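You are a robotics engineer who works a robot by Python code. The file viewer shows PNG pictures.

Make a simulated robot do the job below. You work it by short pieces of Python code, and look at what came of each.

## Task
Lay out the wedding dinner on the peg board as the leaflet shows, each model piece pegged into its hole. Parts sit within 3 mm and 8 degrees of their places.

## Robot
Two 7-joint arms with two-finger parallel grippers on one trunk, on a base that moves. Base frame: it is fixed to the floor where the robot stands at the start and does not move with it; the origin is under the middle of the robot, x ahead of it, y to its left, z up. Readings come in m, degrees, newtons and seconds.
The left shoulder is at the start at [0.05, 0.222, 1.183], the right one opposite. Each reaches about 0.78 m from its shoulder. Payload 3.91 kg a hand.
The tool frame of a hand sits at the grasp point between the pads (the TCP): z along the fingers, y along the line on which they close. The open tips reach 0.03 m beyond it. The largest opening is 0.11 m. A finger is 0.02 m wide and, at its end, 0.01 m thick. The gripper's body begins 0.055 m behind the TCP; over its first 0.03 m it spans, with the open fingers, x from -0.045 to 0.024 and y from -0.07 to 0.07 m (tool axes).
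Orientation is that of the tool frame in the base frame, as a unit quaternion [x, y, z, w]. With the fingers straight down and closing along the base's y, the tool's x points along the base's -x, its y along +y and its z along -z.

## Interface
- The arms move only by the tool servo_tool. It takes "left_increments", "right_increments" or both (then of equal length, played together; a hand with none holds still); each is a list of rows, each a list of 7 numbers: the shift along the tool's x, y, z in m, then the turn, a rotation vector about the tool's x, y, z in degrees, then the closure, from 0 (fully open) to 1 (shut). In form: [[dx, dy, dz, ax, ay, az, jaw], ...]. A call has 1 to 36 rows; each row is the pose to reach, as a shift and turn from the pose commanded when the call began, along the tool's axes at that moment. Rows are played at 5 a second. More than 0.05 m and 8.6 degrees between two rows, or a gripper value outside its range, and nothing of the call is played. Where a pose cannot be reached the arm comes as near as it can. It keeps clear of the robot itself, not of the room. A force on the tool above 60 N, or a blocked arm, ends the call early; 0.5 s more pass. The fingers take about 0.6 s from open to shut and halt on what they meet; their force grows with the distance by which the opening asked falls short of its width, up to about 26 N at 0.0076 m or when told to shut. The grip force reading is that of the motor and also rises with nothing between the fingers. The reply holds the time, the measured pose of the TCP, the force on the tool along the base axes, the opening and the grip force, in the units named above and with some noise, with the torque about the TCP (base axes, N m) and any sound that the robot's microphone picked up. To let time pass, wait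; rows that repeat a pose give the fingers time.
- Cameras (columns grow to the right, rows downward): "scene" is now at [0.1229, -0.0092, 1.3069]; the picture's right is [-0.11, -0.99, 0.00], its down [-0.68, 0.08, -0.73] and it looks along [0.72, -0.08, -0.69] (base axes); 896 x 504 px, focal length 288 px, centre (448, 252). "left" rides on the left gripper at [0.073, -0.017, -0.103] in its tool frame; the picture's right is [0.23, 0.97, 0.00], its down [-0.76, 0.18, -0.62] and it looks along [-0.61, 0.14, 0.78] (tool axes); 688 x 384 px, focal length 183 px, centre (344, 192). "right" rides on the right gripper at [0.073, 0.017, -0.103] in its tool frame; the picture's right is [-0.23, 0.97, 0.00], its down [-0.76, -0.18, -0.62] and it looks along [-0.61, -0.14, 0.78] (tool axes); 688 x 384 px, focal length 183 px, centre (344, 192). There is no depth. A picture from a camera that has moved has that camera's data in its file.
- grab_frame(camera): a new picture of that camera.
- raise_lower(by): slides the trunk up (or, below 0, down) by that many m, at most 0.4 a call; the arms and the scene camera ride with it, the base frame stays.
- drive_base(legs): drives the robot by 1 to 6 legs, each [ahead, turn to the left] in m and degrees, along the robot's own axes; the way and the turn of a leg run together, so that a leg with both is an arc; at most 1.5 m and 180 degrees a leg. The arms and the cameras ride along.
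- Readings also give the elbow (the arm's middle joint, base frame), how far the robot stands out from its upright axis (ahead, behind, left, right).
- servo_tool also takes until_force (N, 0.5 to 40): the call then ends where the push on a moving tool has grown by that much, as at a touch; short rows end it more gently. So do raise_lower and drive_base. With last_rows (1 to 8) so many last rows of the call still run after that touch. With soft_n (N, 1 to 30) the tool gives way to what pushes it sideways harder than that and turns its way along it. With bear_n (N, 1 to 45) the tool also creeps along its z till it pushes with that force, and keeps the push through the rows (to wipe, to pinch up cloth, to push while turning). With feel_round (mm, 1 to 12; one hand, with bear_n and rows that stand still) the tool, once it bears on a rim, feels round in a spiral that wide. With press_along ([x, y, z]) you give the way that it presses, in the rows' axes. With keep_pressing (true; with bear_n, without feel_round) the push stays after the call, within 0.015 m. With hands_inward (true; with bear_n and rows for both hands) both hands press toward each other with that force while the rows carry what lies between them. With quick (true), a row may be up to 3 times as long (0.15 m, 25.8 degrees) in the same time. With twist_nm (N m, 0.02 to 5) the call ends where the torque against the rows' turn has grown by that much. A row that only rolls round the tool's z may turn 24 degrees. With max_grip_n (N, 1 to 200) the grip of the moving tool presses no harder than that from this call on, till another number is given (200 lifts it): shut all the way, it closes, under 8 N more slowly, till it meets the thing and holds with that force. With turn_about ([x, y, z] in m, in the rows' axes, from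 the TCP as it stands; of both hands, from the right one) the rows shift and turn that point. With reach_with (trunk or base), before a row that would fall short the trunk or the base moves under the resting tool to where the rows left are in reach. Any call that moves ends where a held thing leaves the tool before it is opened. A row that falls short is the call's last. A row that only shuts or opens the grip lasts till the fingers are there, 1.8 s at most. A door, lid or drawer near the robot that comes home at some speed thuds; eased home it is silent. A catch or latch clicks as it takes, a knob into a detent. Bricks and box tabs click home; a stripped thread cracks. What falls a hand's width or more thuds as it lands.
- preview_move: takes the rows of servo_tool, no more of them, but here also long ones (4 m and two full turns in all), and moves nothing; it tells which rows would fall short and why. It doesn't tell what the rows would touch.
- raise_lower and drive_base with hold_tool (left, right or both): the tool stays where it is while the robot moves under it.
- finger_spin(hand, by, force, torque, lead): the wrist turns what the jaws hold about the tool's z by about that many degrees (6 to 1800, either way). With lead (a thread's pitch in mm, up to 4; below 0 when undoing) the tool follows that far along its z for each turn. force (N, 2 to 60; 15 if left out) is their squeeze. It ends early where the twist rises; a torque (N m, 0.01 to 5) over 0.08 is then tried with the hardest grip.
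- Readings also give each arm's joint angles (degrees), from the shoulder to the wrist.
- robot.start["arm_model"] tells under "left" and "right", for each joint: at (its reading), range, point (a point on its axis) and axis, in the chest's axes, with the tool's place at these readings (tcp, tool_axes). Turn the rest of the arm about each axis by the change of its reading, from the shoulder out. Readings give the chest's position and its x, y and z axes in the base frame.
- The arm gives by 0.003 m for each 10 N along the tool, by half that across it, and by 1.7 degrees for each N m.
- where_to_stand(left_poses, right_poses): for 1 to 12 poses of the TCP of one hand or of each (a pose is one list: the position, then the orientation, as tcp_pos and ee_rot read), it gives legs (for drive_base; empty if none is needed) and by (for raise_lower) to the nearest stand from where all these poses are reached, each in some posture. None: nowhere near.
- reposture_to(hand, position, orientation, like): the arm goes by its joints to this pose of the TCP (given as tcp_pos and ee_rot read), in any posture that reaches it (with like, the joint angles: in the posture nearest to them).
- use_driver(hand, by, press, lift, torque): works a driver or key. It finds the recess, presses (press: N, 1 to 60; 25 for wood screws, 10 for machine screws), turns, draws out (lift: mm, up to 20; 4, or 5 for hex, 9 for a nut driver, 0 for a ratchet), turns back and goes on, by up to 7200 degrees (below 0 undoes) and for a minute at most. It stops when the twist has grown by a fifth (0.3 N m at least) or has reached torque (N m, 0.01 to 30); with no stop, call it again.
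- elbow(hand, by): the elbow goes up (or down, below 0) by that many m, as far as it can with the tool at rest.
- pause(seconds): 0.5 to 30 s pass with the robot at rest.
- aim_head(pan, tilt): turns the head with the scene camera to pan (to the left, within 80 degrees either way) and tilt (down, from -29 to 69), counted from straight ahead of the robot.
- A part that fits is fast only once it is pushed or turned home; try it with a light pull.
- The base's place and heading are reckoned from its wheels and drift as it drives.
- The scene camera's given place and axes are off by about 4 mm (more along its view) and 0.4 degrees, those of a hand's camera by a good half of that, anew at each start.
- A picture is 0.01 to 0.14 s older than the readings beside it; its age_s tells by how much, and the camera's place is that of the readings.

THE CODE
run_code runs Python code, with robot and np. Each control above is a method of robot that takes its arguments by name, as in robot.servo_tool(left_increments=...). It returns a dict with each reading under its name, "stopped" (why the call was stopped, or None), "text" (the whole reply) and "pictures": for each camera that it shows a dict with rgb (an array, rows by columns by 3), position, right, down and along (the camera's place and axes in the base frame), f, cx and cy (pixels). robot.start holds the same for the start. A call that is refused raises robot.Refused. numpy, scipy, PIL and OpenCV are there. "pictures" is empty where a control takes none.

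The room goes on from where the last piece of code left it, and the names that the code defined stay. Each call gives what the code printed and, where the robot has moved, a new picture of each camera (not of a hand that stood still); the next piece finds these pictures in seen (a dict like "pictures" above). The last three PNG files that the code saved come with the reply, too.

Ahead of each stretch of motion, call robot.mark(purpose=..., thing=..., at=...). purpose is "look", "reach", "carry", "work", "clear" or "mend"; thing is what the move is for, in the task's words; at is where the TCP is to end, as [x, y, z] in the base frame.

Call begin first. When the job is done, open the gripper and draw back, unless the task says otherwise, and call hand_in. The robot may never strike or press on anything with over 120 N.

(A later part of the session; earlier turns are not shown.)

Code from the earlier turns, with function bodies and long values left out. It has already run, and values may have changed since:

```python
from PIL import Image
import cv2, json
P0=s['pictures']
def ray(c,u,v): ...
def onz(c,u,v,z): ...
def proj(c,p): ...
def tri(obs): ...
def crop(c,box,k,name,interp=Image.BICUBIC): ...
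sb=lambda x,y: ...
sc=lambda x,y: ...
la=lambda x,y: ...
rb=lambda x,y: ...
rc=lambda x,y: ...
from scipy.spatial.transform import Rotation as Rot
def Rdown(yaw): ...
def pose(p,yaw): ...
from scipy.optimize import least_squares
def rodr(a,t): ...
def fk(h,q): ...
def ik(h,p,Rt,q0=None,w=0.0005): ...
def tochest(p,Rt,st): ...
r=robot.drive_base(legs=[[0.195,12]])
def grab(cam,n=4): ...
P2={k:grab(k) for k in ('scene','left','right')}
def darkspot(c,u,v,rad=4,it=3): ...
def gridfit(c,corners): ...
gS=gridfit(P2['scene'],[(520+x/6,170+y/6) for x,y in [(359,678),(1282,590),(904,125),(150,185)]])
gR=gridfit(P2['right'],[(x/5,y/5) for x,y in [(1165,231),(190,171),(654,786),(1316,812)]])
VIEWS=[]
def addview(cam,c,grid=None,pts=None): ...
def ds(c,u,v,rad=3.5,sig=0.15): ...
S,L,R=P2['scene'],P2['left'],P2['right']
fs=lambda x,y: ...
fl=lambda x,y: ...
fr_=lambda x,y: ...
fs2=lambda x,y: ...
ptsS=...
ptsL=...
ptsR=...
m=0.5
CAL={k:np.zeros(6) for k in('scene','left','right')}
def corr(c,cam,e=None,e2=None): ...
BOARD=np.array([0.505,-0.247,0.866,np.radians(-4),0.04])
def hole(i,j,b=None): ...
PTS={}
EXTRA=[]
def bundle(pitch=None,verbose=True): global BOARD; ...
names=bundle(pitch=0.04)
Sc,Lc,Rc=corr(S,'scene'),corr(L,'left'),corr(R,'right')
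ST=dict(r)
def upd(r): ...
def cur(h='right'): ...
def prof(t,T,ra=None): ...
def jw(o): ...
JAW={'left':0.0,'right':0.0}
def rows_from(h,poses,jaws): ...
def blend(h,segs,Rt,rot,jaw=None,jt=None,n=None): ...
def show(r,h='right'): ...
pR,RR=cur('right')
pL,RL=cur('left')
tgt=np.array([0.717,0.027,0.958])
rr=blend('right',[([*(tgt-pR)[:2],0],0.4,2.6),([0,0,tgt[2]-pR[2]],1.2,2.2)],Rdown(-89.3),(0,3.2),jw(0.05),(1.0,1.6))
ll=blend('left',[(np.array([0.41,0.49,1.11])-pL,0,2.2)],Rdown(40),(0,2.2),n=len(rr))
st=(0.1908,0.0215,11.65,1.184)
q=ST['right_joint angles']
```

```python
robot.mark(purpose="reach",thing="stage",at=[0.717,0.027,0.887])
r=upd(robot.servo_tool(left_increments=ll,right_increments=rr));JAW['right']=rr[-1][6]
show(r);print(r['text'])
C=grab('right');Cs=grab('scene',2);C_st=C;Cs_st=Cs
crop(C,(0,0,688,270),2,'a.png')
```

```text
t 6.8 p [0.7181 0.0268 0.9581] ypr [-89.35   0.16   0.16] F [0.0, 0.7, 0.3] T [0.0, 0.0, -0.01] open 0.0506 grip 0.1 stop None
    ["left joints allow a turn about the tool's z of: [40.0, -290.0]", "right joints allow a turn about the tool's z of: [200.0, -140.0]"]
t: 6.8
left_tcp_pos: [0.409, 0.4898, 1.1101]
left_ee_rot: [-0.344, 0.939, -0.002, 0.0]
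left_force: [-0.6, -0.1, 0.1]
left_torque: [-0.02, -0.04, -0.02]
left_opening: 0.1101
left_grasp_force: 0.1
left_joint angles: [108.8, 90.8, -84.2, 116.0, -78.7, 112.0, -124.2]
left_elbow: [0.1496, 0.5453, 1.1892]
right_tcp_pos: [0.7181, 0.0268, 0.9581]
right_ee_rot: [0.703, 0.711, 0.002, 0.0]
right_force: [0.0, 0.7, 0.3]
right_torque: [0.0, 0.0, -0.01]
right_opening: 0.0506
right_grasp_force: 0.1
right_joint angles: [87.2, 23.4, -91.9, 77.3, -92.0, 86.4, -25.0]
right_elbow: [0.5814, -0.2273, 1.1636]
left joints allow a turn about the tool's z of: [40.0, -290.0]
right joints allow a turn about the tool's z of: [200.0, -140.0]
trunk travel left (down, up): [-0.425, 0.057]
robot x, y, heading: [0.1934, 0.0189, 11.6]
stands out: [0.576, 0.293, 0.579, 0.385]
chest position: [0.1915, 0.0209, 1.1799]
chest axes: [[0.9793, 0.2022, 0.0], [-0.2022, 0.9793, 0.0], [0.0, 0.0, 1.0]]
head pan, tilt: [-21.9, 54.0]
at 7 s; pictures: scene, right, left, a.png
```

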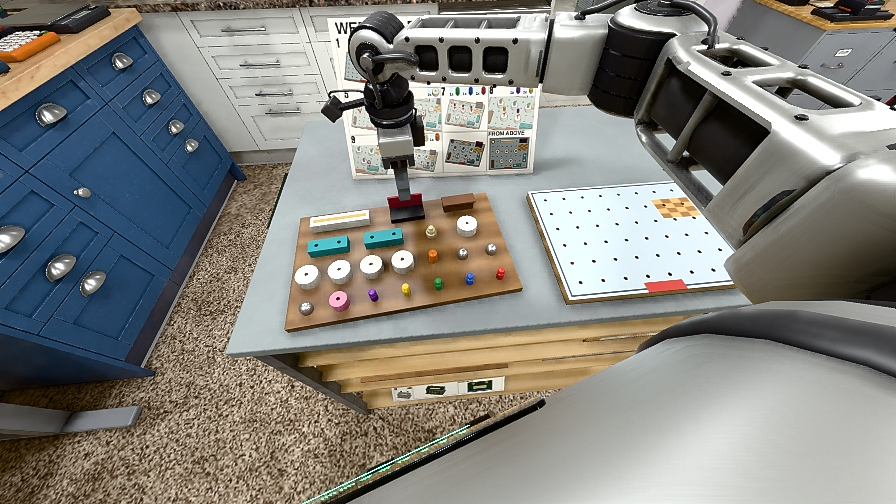

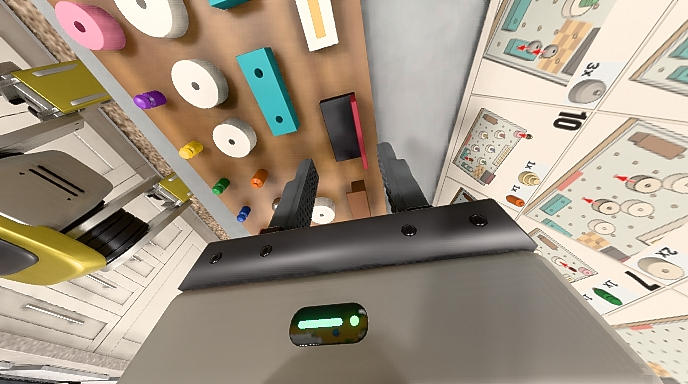

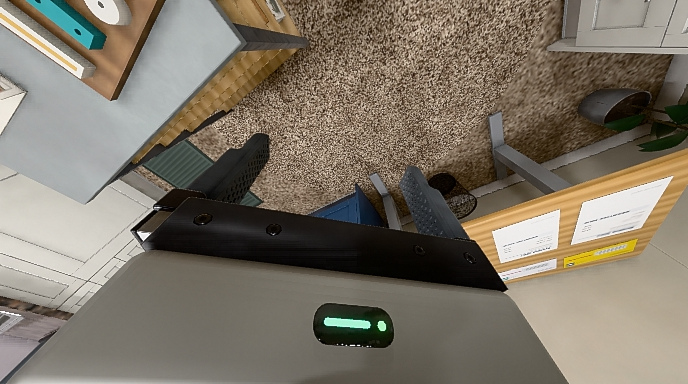

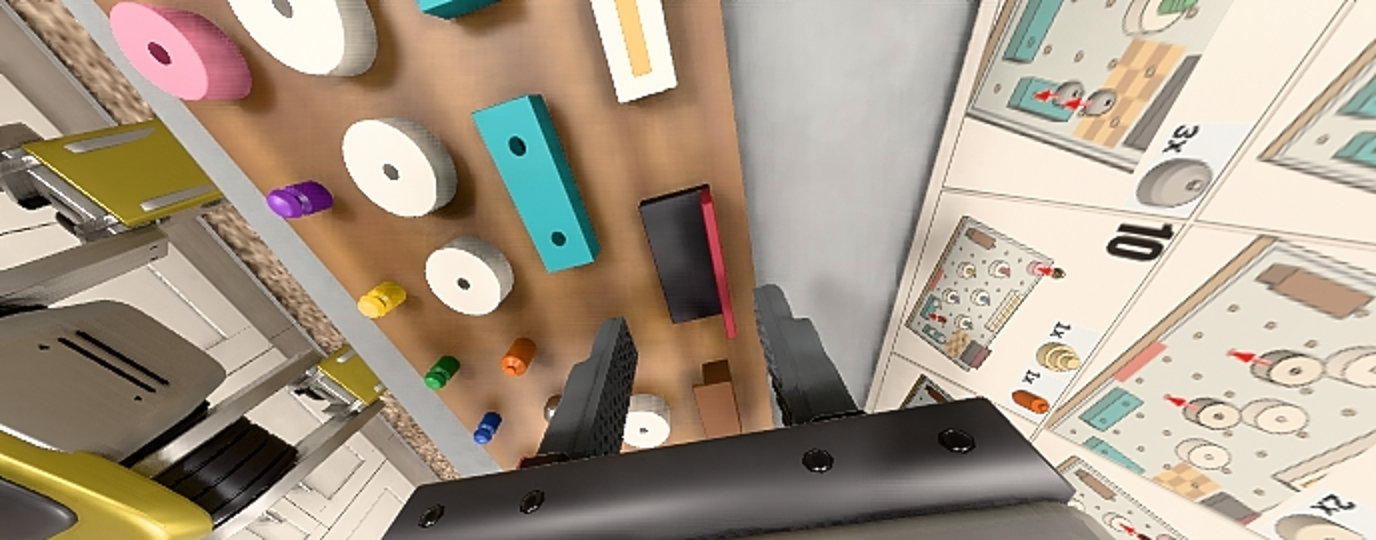

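```python
crop(C,(290,80,410,230),9,'a.png')
def ortho(c,x0,x1,y0,y1,z,res=0.0002,name=None):
    xs=np.arange(x1,x0,-res);ys=np.arange(y1,y0,-res);X,Y=np.meshgrid(xs,ys,indexing='ij')
    uv=proj(c,np.stack([X,Y,X*0+z],-1)).astype(np.float32)-0.5
    im=cv2.remap(c['rgb'],uv[...,0],uv[...,1],cv2.INTER_CUBIC)
    if name: Image.fromarray(im).save(name)
    return im
# leaflet rectified
def leaf(c,name,box=(0,0.43,0,0.33),res=0.0003):
    o=np.array([0.8087,-0.276,0.8446]);ex=np.array([0.0518,0.4169,0]);ex/=np.linalg.norm(ex)
    w=np.array([0.9676,-0.0809,1.0801])-o;ey=w-ex*(w@ex);ey/=np.linalg.norm(ey)
    a=np.arange(box[1],box[0],-res);b=np.arange(box[3],box[2],-res);B,A=np.meshgrid(b,a,indexing='ij')
    Pw=o+A[...,None]*ex+B[...,None]*ey
    uv=proj(c,Pw).astype(np.float32)-0.5
    uv[((Pw-c['position'])@c['along'])<0.01]=-100
    Image.fromarray(cv2.remap(c['rgb'],uv[...,0],uv[...,1],cv2.INTER_CUBIC)).save(name)
leaf(corr(C,'right'),'b.png',(0.0,0.43,0,0.24))
leaf(corr(Cs,'scene'),'c.png',(0.0,0.43,0,0.24))
```

```text
at 7 s; pictures: a.png, b.png, c.png
```

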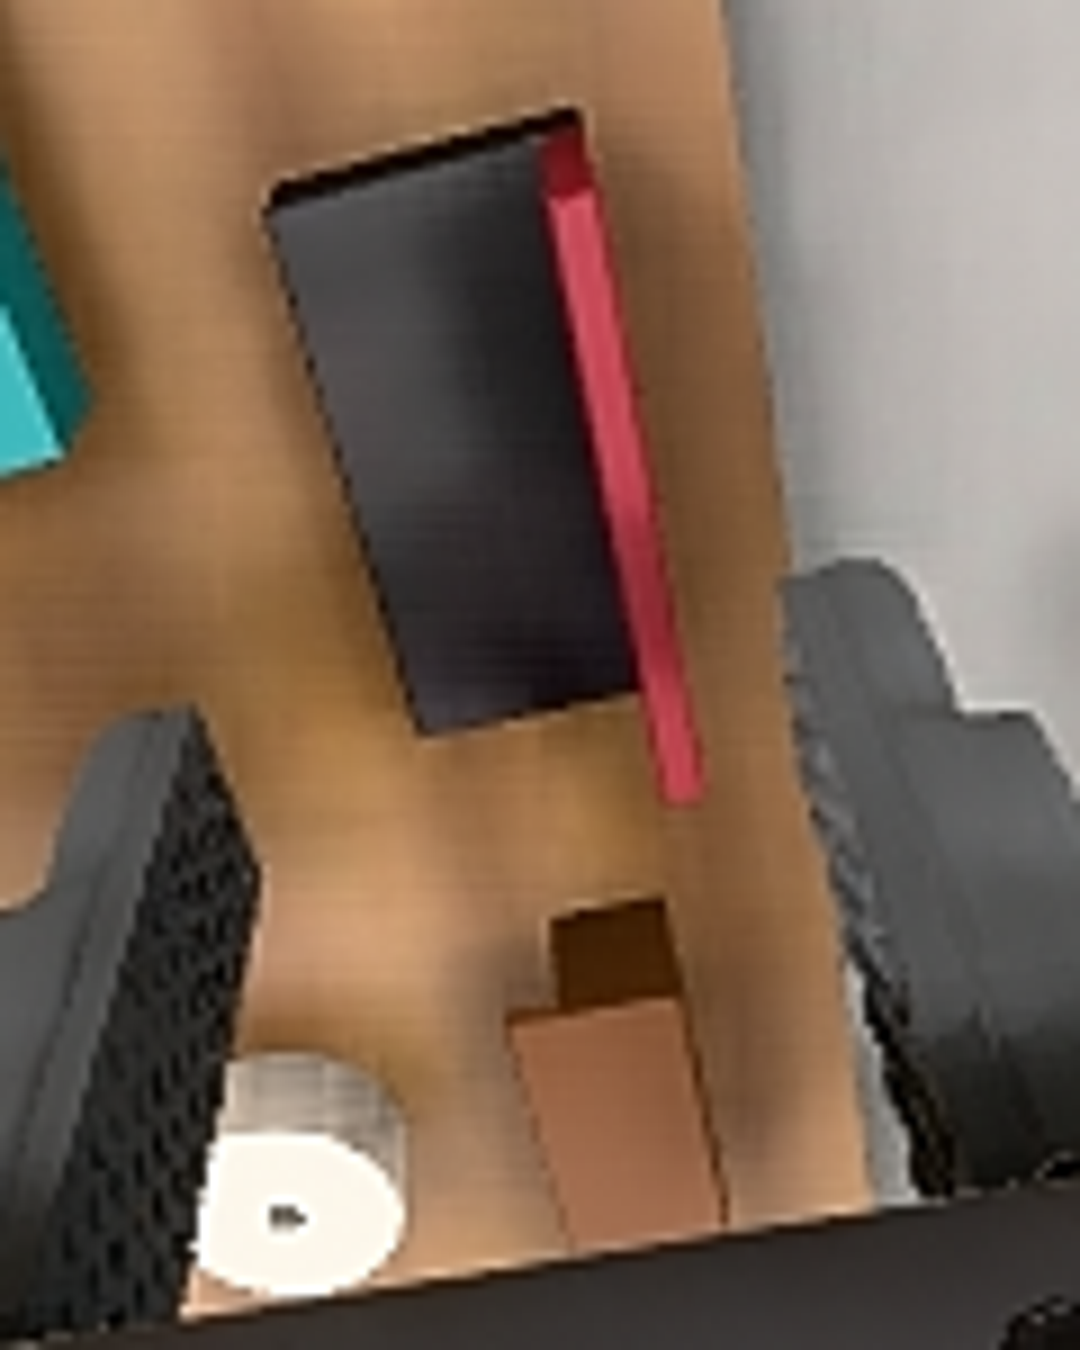

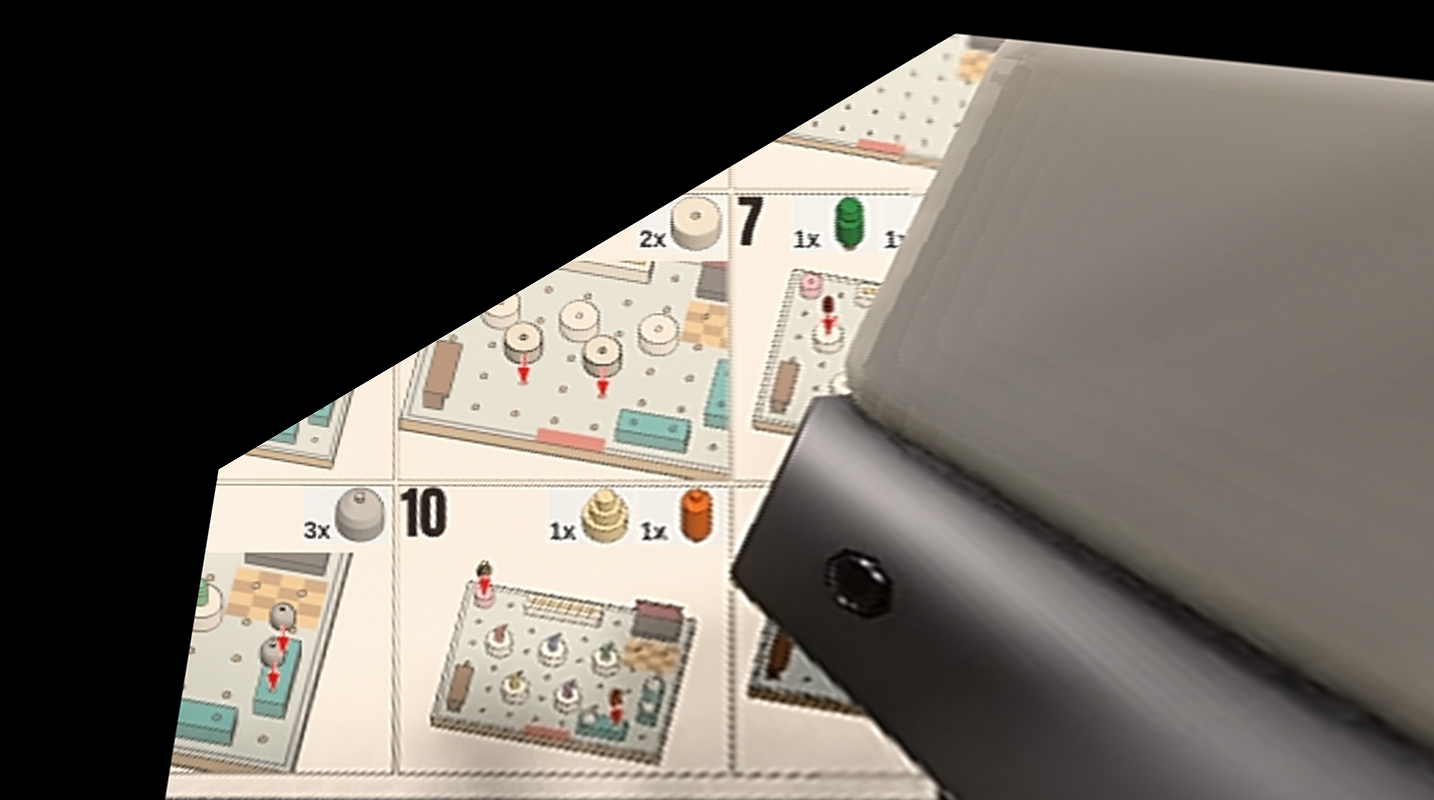

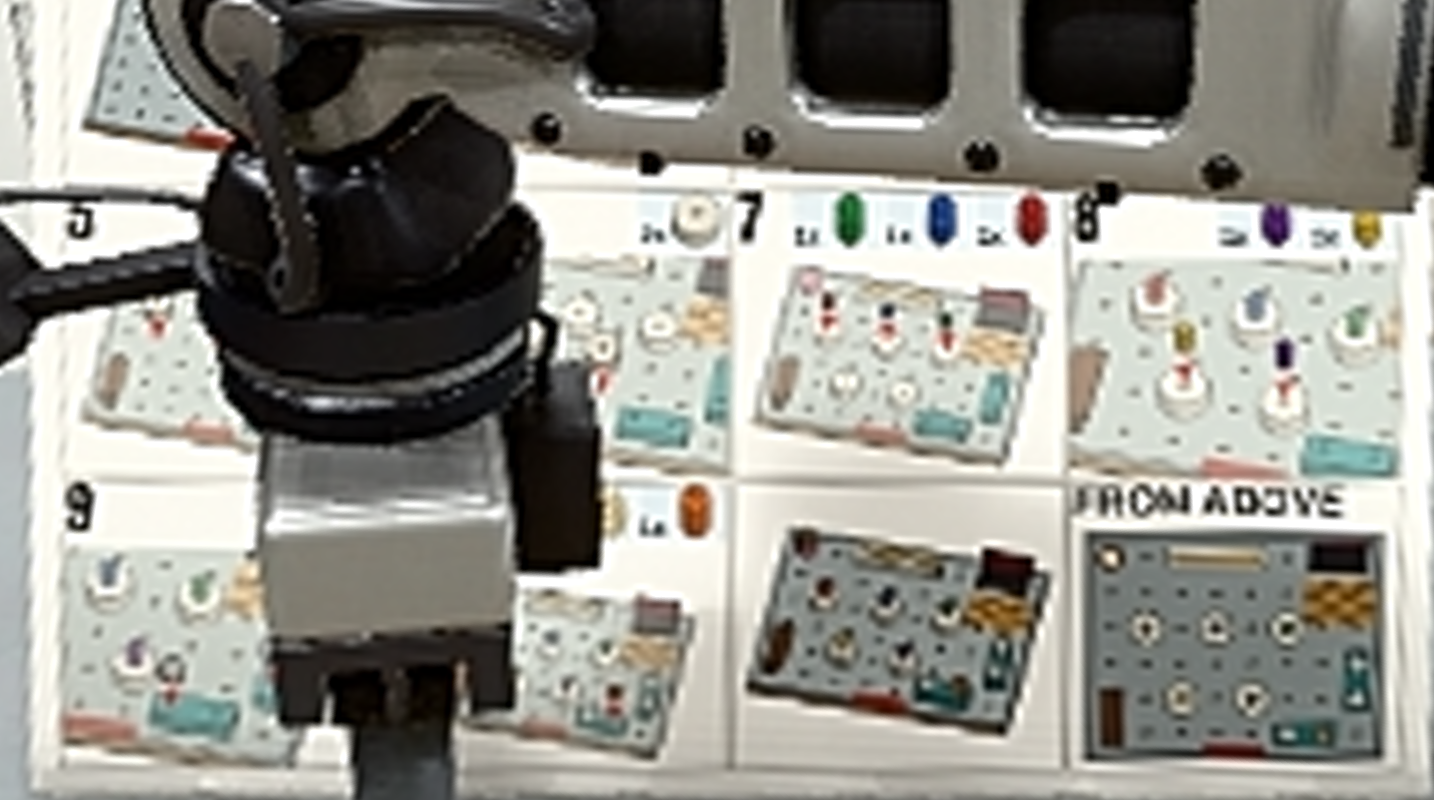

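```python
def autopts(c,cam,names,rmm=3.0):
    cc=corr(c,cam);out={}
    for n in names:
        d=(PTS[n]-cc['position'])@cc['along']
        if d<0.03: continue
        uv=proj(cc,PTS[n]);rad=max(3.5,2.0*rmm*1e-3*cc['f']/d)
        q=darkspot(c,*uv,rad)
        if q is not None and np.linalg.norm(q[0]-uv)<max(3,0.004*cc['f']/d): out[n]=(q[0][0],q[0][1],0.2)
        else: print('miss',n,uv)
    return out
pp=autopts(C,'right',['pink','w3','w4','w5','tB1','tB2'])
f9=lambda x,y:(290+x/9,80+y/9)
for n,p in dict(stNL=(264,212),stNR=(420,740),stbNL=(276,184),barNL=(505,1021),barFL=(680,996),barbNL=(549,918)).items(): pp[n]=(*f9(*p),0.5)
addview('right',C,None,pp)
names=bundle()
names=bundle(pitch=0.04)
Cc=corr(C,'right')
for n in names: print(n,PTS[n])
for n,p,z in [('stbNL',(276,184),0.855),('stbFL',(577,105),0.855),('stTLn',(549,203),0.894),('stTLf',(595,190),0.894),('stTRn',(665,806),0.894),('stTRf',(705,801),0.894),('stNL',(264,212),0.865),('stNR',(420,740),0.865),('barbNL',(549,918),0.855),('barbFL',(665,898),0.855),('barNL',(505,1021),0.881),('barFL',(680,996),0.881),('tipN',(195,707),0.928),('tipN2',(262,880),0.928),('tipF',(780,578),0.928)]:
    print(n,onz(Cc,*f9(*p),z))
im=Image.fromarray(C['rgb']).crop((590,100,688,200)).rotate(90,expand=True).resize((1200,1176),Image.BICUBIC);im.save('a.png')
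leaf(Cc,'b.png',(0.2,0.32,0.09,0.18),0.0001)
```

```text
rms 0.39547684890697316
scene [-0.    1.21  1.82] [-0.16 -0.31  0.07] sd [1.21 1.57 2.13] [0.08 0.11 0.14]
left [ 2.25 -0.86  0.36] [-0.09 -0.01  0.02] sd [1.38 1.63 1.99] [0.18 0.15 0.14]
right [-1.39  1.46 -0.65] [-0.29 -0.    0.09] sd [0.62 1.43 1.78] [0.08 0.11 0.12]
board [ 0.5049 -0.247   0.8591] -4.266196933424072 0.0399237653107238 sd [0.8387 0.8898 2.4645 2.6516 0.1461]
rms 0.3959318666423831
scene [-0.05  1.52  1.31] [-0.16 -0.31  0.07] sd [1.2  1.45 1.88] [0.08 0.11 0.14]
left [ 2.72 -0.85  0.19] [-0.09 -0.    0.02] sd [1.06 1.63 1.96] [0.18 0.15 0.14]
right [-1.41  1.29 -0.85] [-0.29  0.01  0.09] sd [0.62 1.39 1.73] [0.08 0.11 0.13]
board [ 0.5046 -0.2473  0.8585] -4.265525145049873 0.03999964643313151 sd [0.7183 0.6073 2.192  2.6517 0.01  ]
barFL [ 0.7281 -0.0439  0.8814]
barFR [ 0.7294 -0.11    0.8809]
barNL [ 0.7035 -0.0441  0.8814]
barNR [ 0.7047 -0.11    0.8813]
barbNL [ 0.7102 -0.0462  0.8559]
barbNR [ 0.7107 -0.1071  0.858 ]
hFL [0.7279 0.2146 0.873 ]
hNL [0.7036 0.214  0.8736]
pink [0.539 0.154 0.874]
stJL [0.7294 0.0609 0.8671]
stJR [ 0.7304 -0.0056  0.8667]
stNL [0.6993 0.0614 0.8666]
stNR [ 0.7005 -0.0061  0.8658]
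stTL [0.7301 0.0615 0.8972]
stTR [ 0.7338 -0.0061  0.8924]
stbNL [0.6997 0.062  0.8568]
tA1 [0.6553 0.1973 0.8742]
tA2 [0.6558 0.1573 0.8741]
tB1 [0.6567 0.0975 0.8738]
tB2 [0.6572 0.0575 0.8737]
trFL [0.7488 0.2431 0.8551]
trFR [ 0.754  -0.1471  0.854 ]
trNL [0.5099 0.2394 0.8556]
trNR [ 0.5144 -0.148   0.856 ]
w1 [0.5953 0.2085 0.8742]
w2 [0.596  0.1547 0.8741]
w3 [0.5966 0.1007 0.874 ]
w4 [0.5973 0.0467 0.8738]
w5 [ 0.6589 -0.0824  0.8737]
stbNL [0.6996 0.0617 0.855 ]
stbFL [0.7347 0.0622 0.855 ]
stTLn [0.7302 0.0619 0.894 ]
stTLf [0.7346 0.0621 0.894 ]
stTRn [ 0.731  -0.0057  0.894 ]
stTRf [ 0.7357 -0.0061  0.894 ]
stNL [0.699  0.0612 0.865 ]
stNR [ 0.7    -0.0066  0.865 ]
barbNL [ 0.7103 -0.0464  0.855 ]
barbFL [ 0.7282 -0.0466  0.855 ]
barNL [ 0.7035 -0.0442  0.881 ]
barFL [ 0.7283 -0.0451  0.881 ]
tipN [0.6912 0.0354 0.928 ]
tipN2 [0.6915 0.0159 0.928 ]
tipF [0.7443 0.0363 0.928 ]
at 7 s; pictures: a.png, b.png
```

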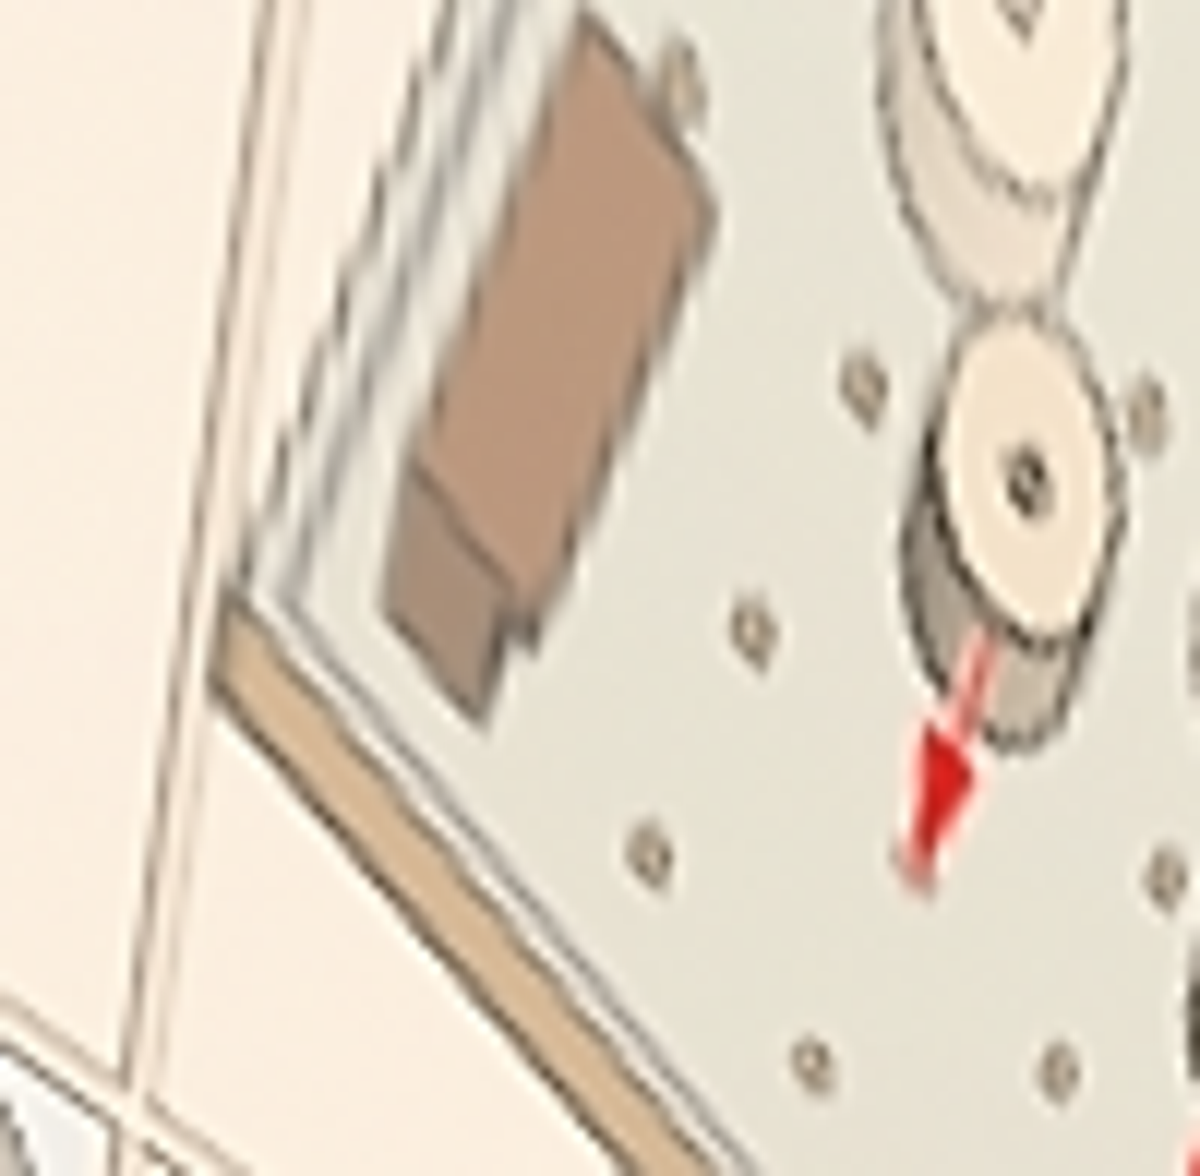

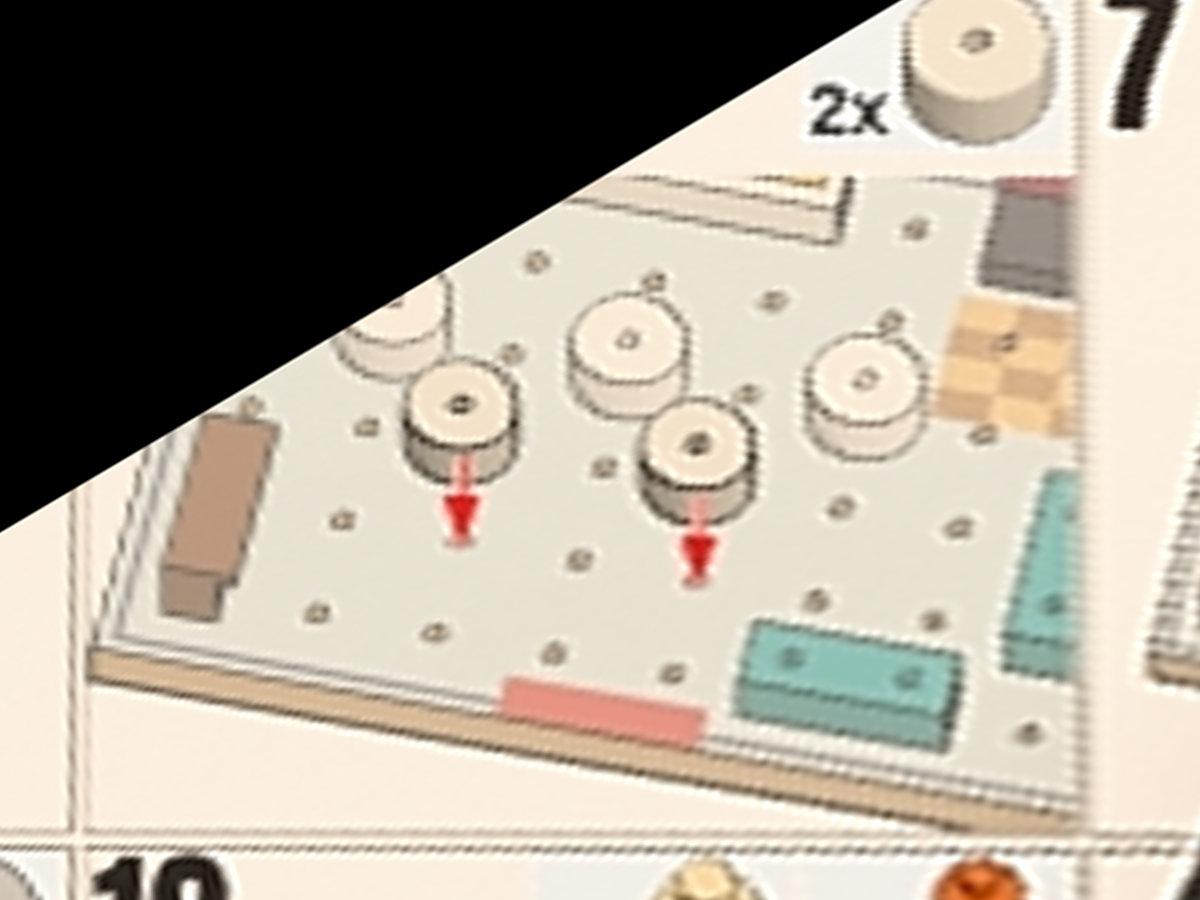

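```python
H='right'
def play(rows,**kw):
    r=upd(robot.servo_tool(right_increments=rows,**kw));JAW[H]=rows[-1][6];return r
def line(p,yaw,T,jaw=None,jt=None):
    p0,_=cur();return blend(H,[(np.array(p)-p0,0,T)],Rdown(yaw),(0,T*0.6),jaw,jt or (0,T))
def hold(jaw,n=1): return [[0,0,0,0,0,0,jaw]]*n
TY=-89.3
r=play(line([0.7175,0.0277,0.888],TY,1.4));show(r)
C=grab('right',2);crop(C,(250,80,450,240),6,'a.png')
if abs(ST['right_force'][2])<3:
    r=play(hold(1.0));show(r)
C=grab('right',2);crop(C,(250,80,450,240),6,'b.png')
```

```text
t 8.6 p [0.7168 0.0267 0.8894] ypr [-89.19   0.16   0.16] F [0.2, 0.2, -0.8] T [0.01, -0.06, -0.02] open 0.0506 grip 0.1 stop None
    ["right joints allow a turn about the tool's z of: [200.0, -140.0]"]
t 9.5 p [0.7176 0.0281 0.8895] ypr [-89.35   0.08  -0.24] F [-0.7, 0.3, 0.3] T [0.03, 0.02, 0.02] open 0.0351 grip 25.7 stop None
    ["right joints allow a turn about the tool's z of: [200.0, -140.0]"]
at 10 s; pictures: scene, right, a.png, b.png
```

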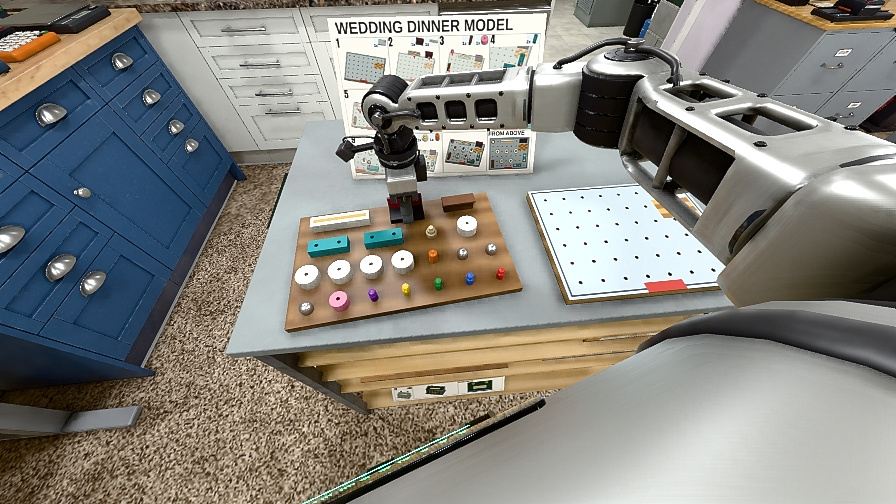

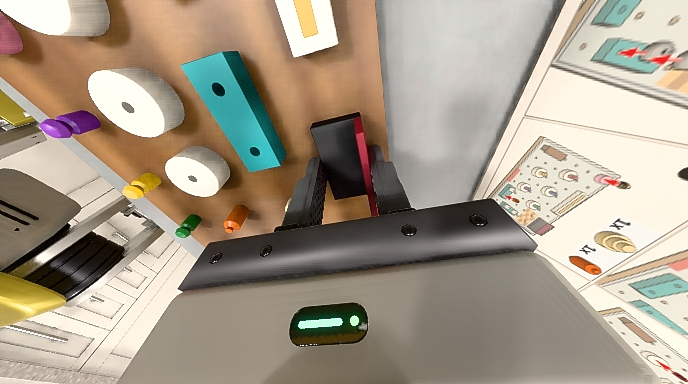

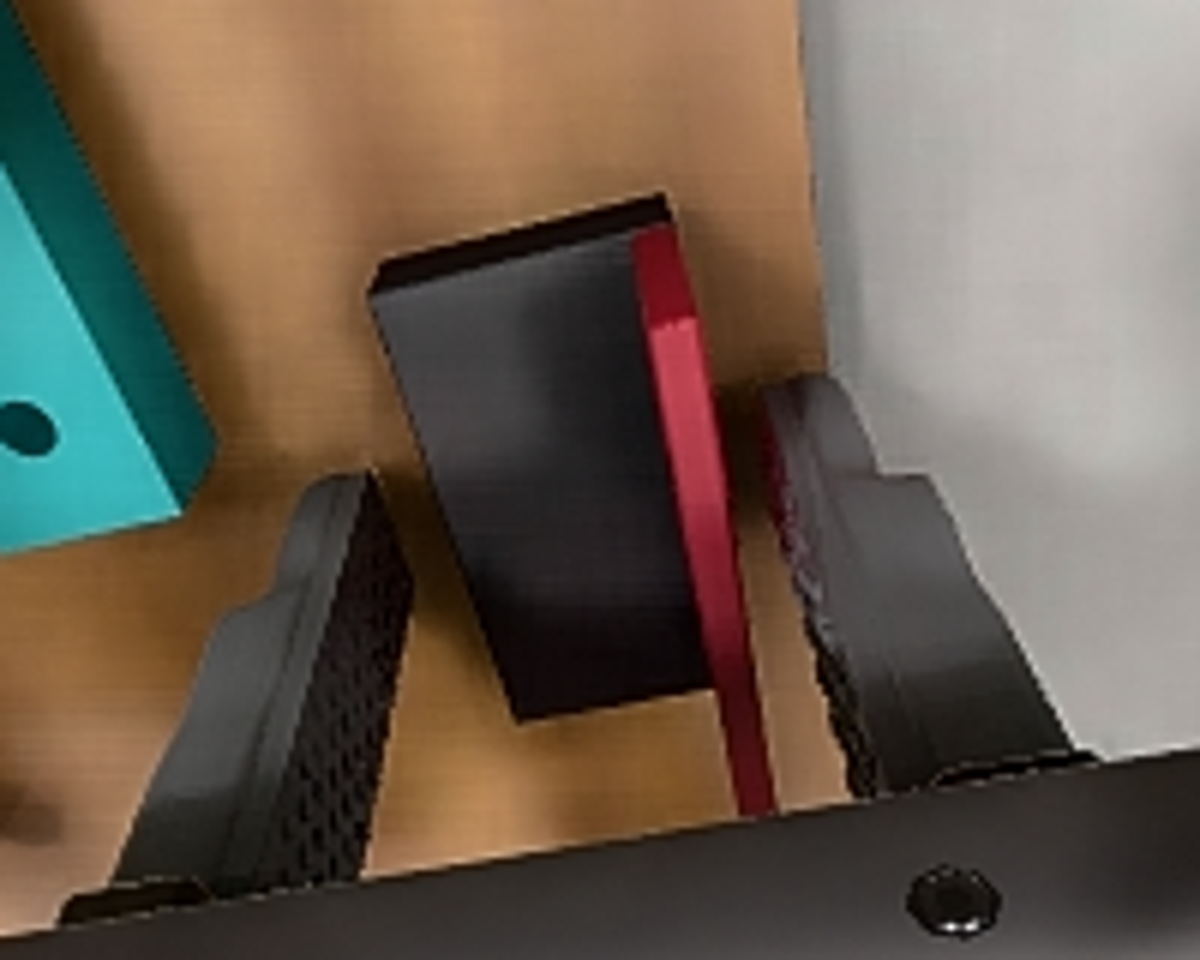

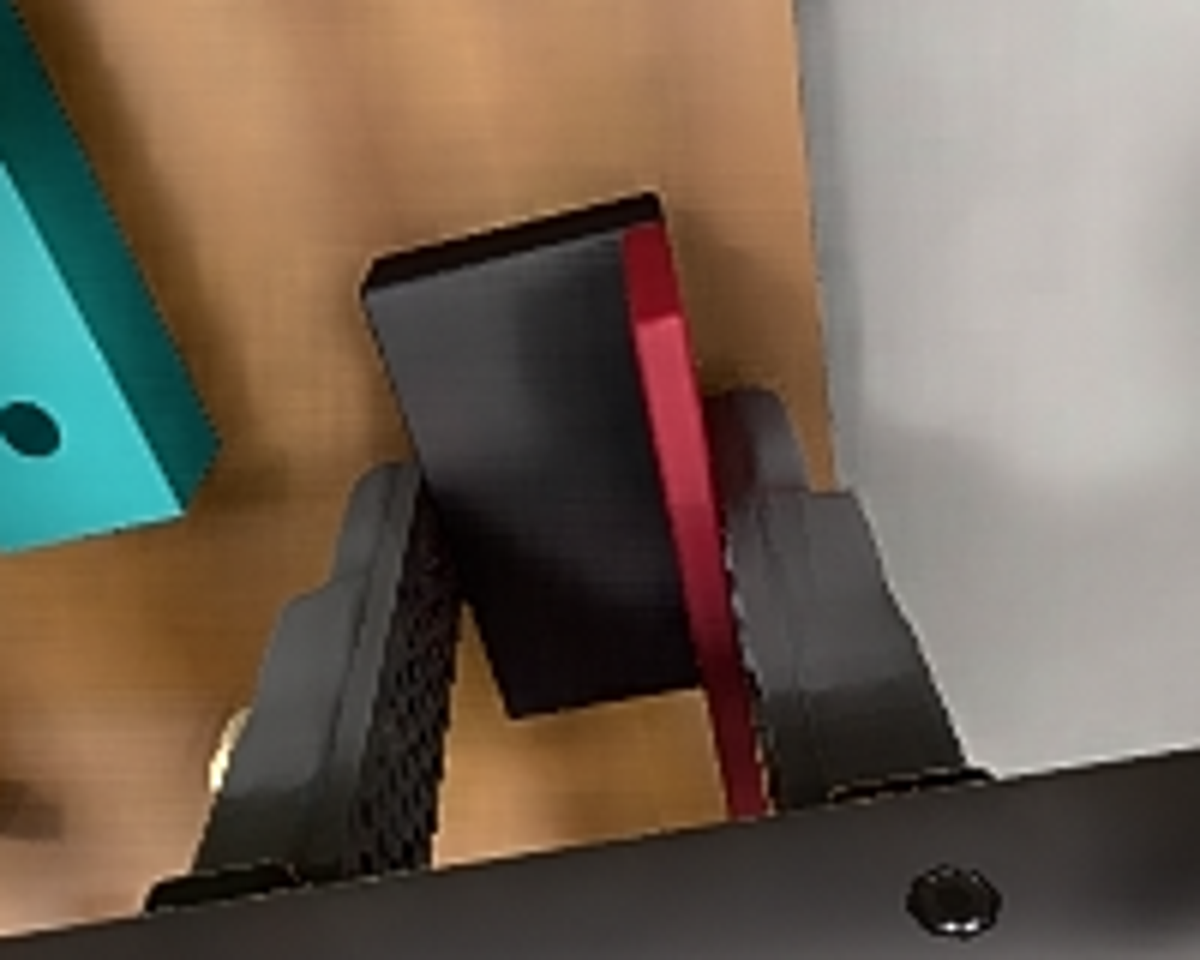

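```python
for i in range(5):
    g=robot.grab_frame(camera='right');print(g['t'] if 't' in g else None,g.get('right_tcp_pos'),g.get('right_ee_rot'),g.get('right_force'),g['pictures']['right']['position'],g['pictures']['right']['along'])
print(g.keys());print(g['text'])
```

```text
None None None None [0.7334 0.102  0.9916] [-0.1376 -0.6076 -0.7822]
None None None None [0.7334 0.102  0.9916] [-0.1376 -0.6076 -0.7822]
None None None None [0.7334 0.102  0.9916] [-0.1376 -0.6076 -0.7822]
None None None None [0.7334 0.102  0.9916] [-0.1376 -0.6076 -0.7822]
None None None None [0.7334 0.102  0.9916] [-0.1376 -0.6076 -0.7822]
dict_keys(['stopped', 'text', 'taken', 'pictures'])
taken
at 10 s; pictures: none, as the robot has not moved
```

```python
az=np.radians(13.15);tl=np.radians(38.6)
Mp=np.array([0.075*np.cos(az),0.075*np.sin(az),-0.1029])
m_r=np.array([-np.sin(az),np.cos(az),0]);m_a=np.array([-np.sin(tl)*np.cos(az),-np.sin(tl)*np.sin(az),np.cos(tl)]);m_d=np.cross(m_a,m_r)
MR=np.array([m_r,m_d,m_a]).T
def toolof(c):
    B=np.array([c['right'],c['down'],c['along']]).T;Rr=Rot.from_matrix(B@MR.T)
    return np.array(c['position'])-Rr.apply(Mp),Rr
def ypr(Rr): return np.round((Rr*Rot.from_quat([0,1,0,0]).inv()).as_euler('ZYX',degrees=True),2)
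for n,c in [('start',P0['right']),('P2',P2['right']),('hover',C_st),('now',C),('seen',seen['right'])]:
    p,Rr=toolof(c);print(n,p,ypr(Rr))
for v in VIEWS: print(v['cam'],np.round(v['e2'][:3]*1e3,2),np.round(np.degrees(v['e2'][3:]),3))
```

```text
start [ 0.362  -0.1781  1.1083] [0.08 0.01 0.02]
P2 [ 0.5811 -0.0805  1.1082] [11.69  0.07  0.04]
hover [0.7178 0.0274 0.9571] [-89.22   0.16   0.1 ]
now [0.7168 0.029  0.8886] [-89.2    0.14  -0.3 ]
seen [0.7168 0.029  0.8886] [-89.2    0.14  -0.3 ]
scene [-0.    0.01  0.  ] [-0.004 -0.006  0.002]
left [ 0.04 -0.01  0.  ] [-0.006 -0.     0.001]
right [-0.03  0.02  0.  ] [-0.014  0.015 -0.019]
right [ 0.01 -0.   -0.01] [-0.002 -0.014  0.025]
at 10 s; pictures: none, as the robot has not moved
```

```python
def tool(c=None):
    c=c or robot.grab_frame(camera='right')['pictures']['right'];return toolof(c)
def cur(h='right'):
    if h=='right': return tool()
    return np.array(ST[h+'_tcp_pos'],float),Rot.from_quat(ST[h+'_ee_rot'])
C_stg=C
G_stage=tool(C)
robot.mark(purpose="carry",thing="stage",at=[*hole(6.5,5)[:2],0.892])
p0,R0=cur()
rows=[[0,0,-d,0,0,0,1.0] for d in (0.002,0.005,0.009,0.014,0.02,0.026,0.03)]
r=play(rows,until_force=15);show(r)
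C=grab('right',2);crop(C,(250,80,450,240),6,'a.png')
Cs=grab('scene',2);crop(Cs,(360,160,460,240),12,'b.png')
```

```text
t 11.5 p [0.7187 0.0281 0.9181] ypr [-89.28   0.22  -0.22] F [-0.1, -0.4, -0.2] T [0.03, 0.02, -0.02] open 0.0351 grip 25.6 stop None
    ["right joints allow a turn about the tool's z of: [200.0, -140.0]"]
at 11 s; pictures: scene, right, a.png, b.png
```

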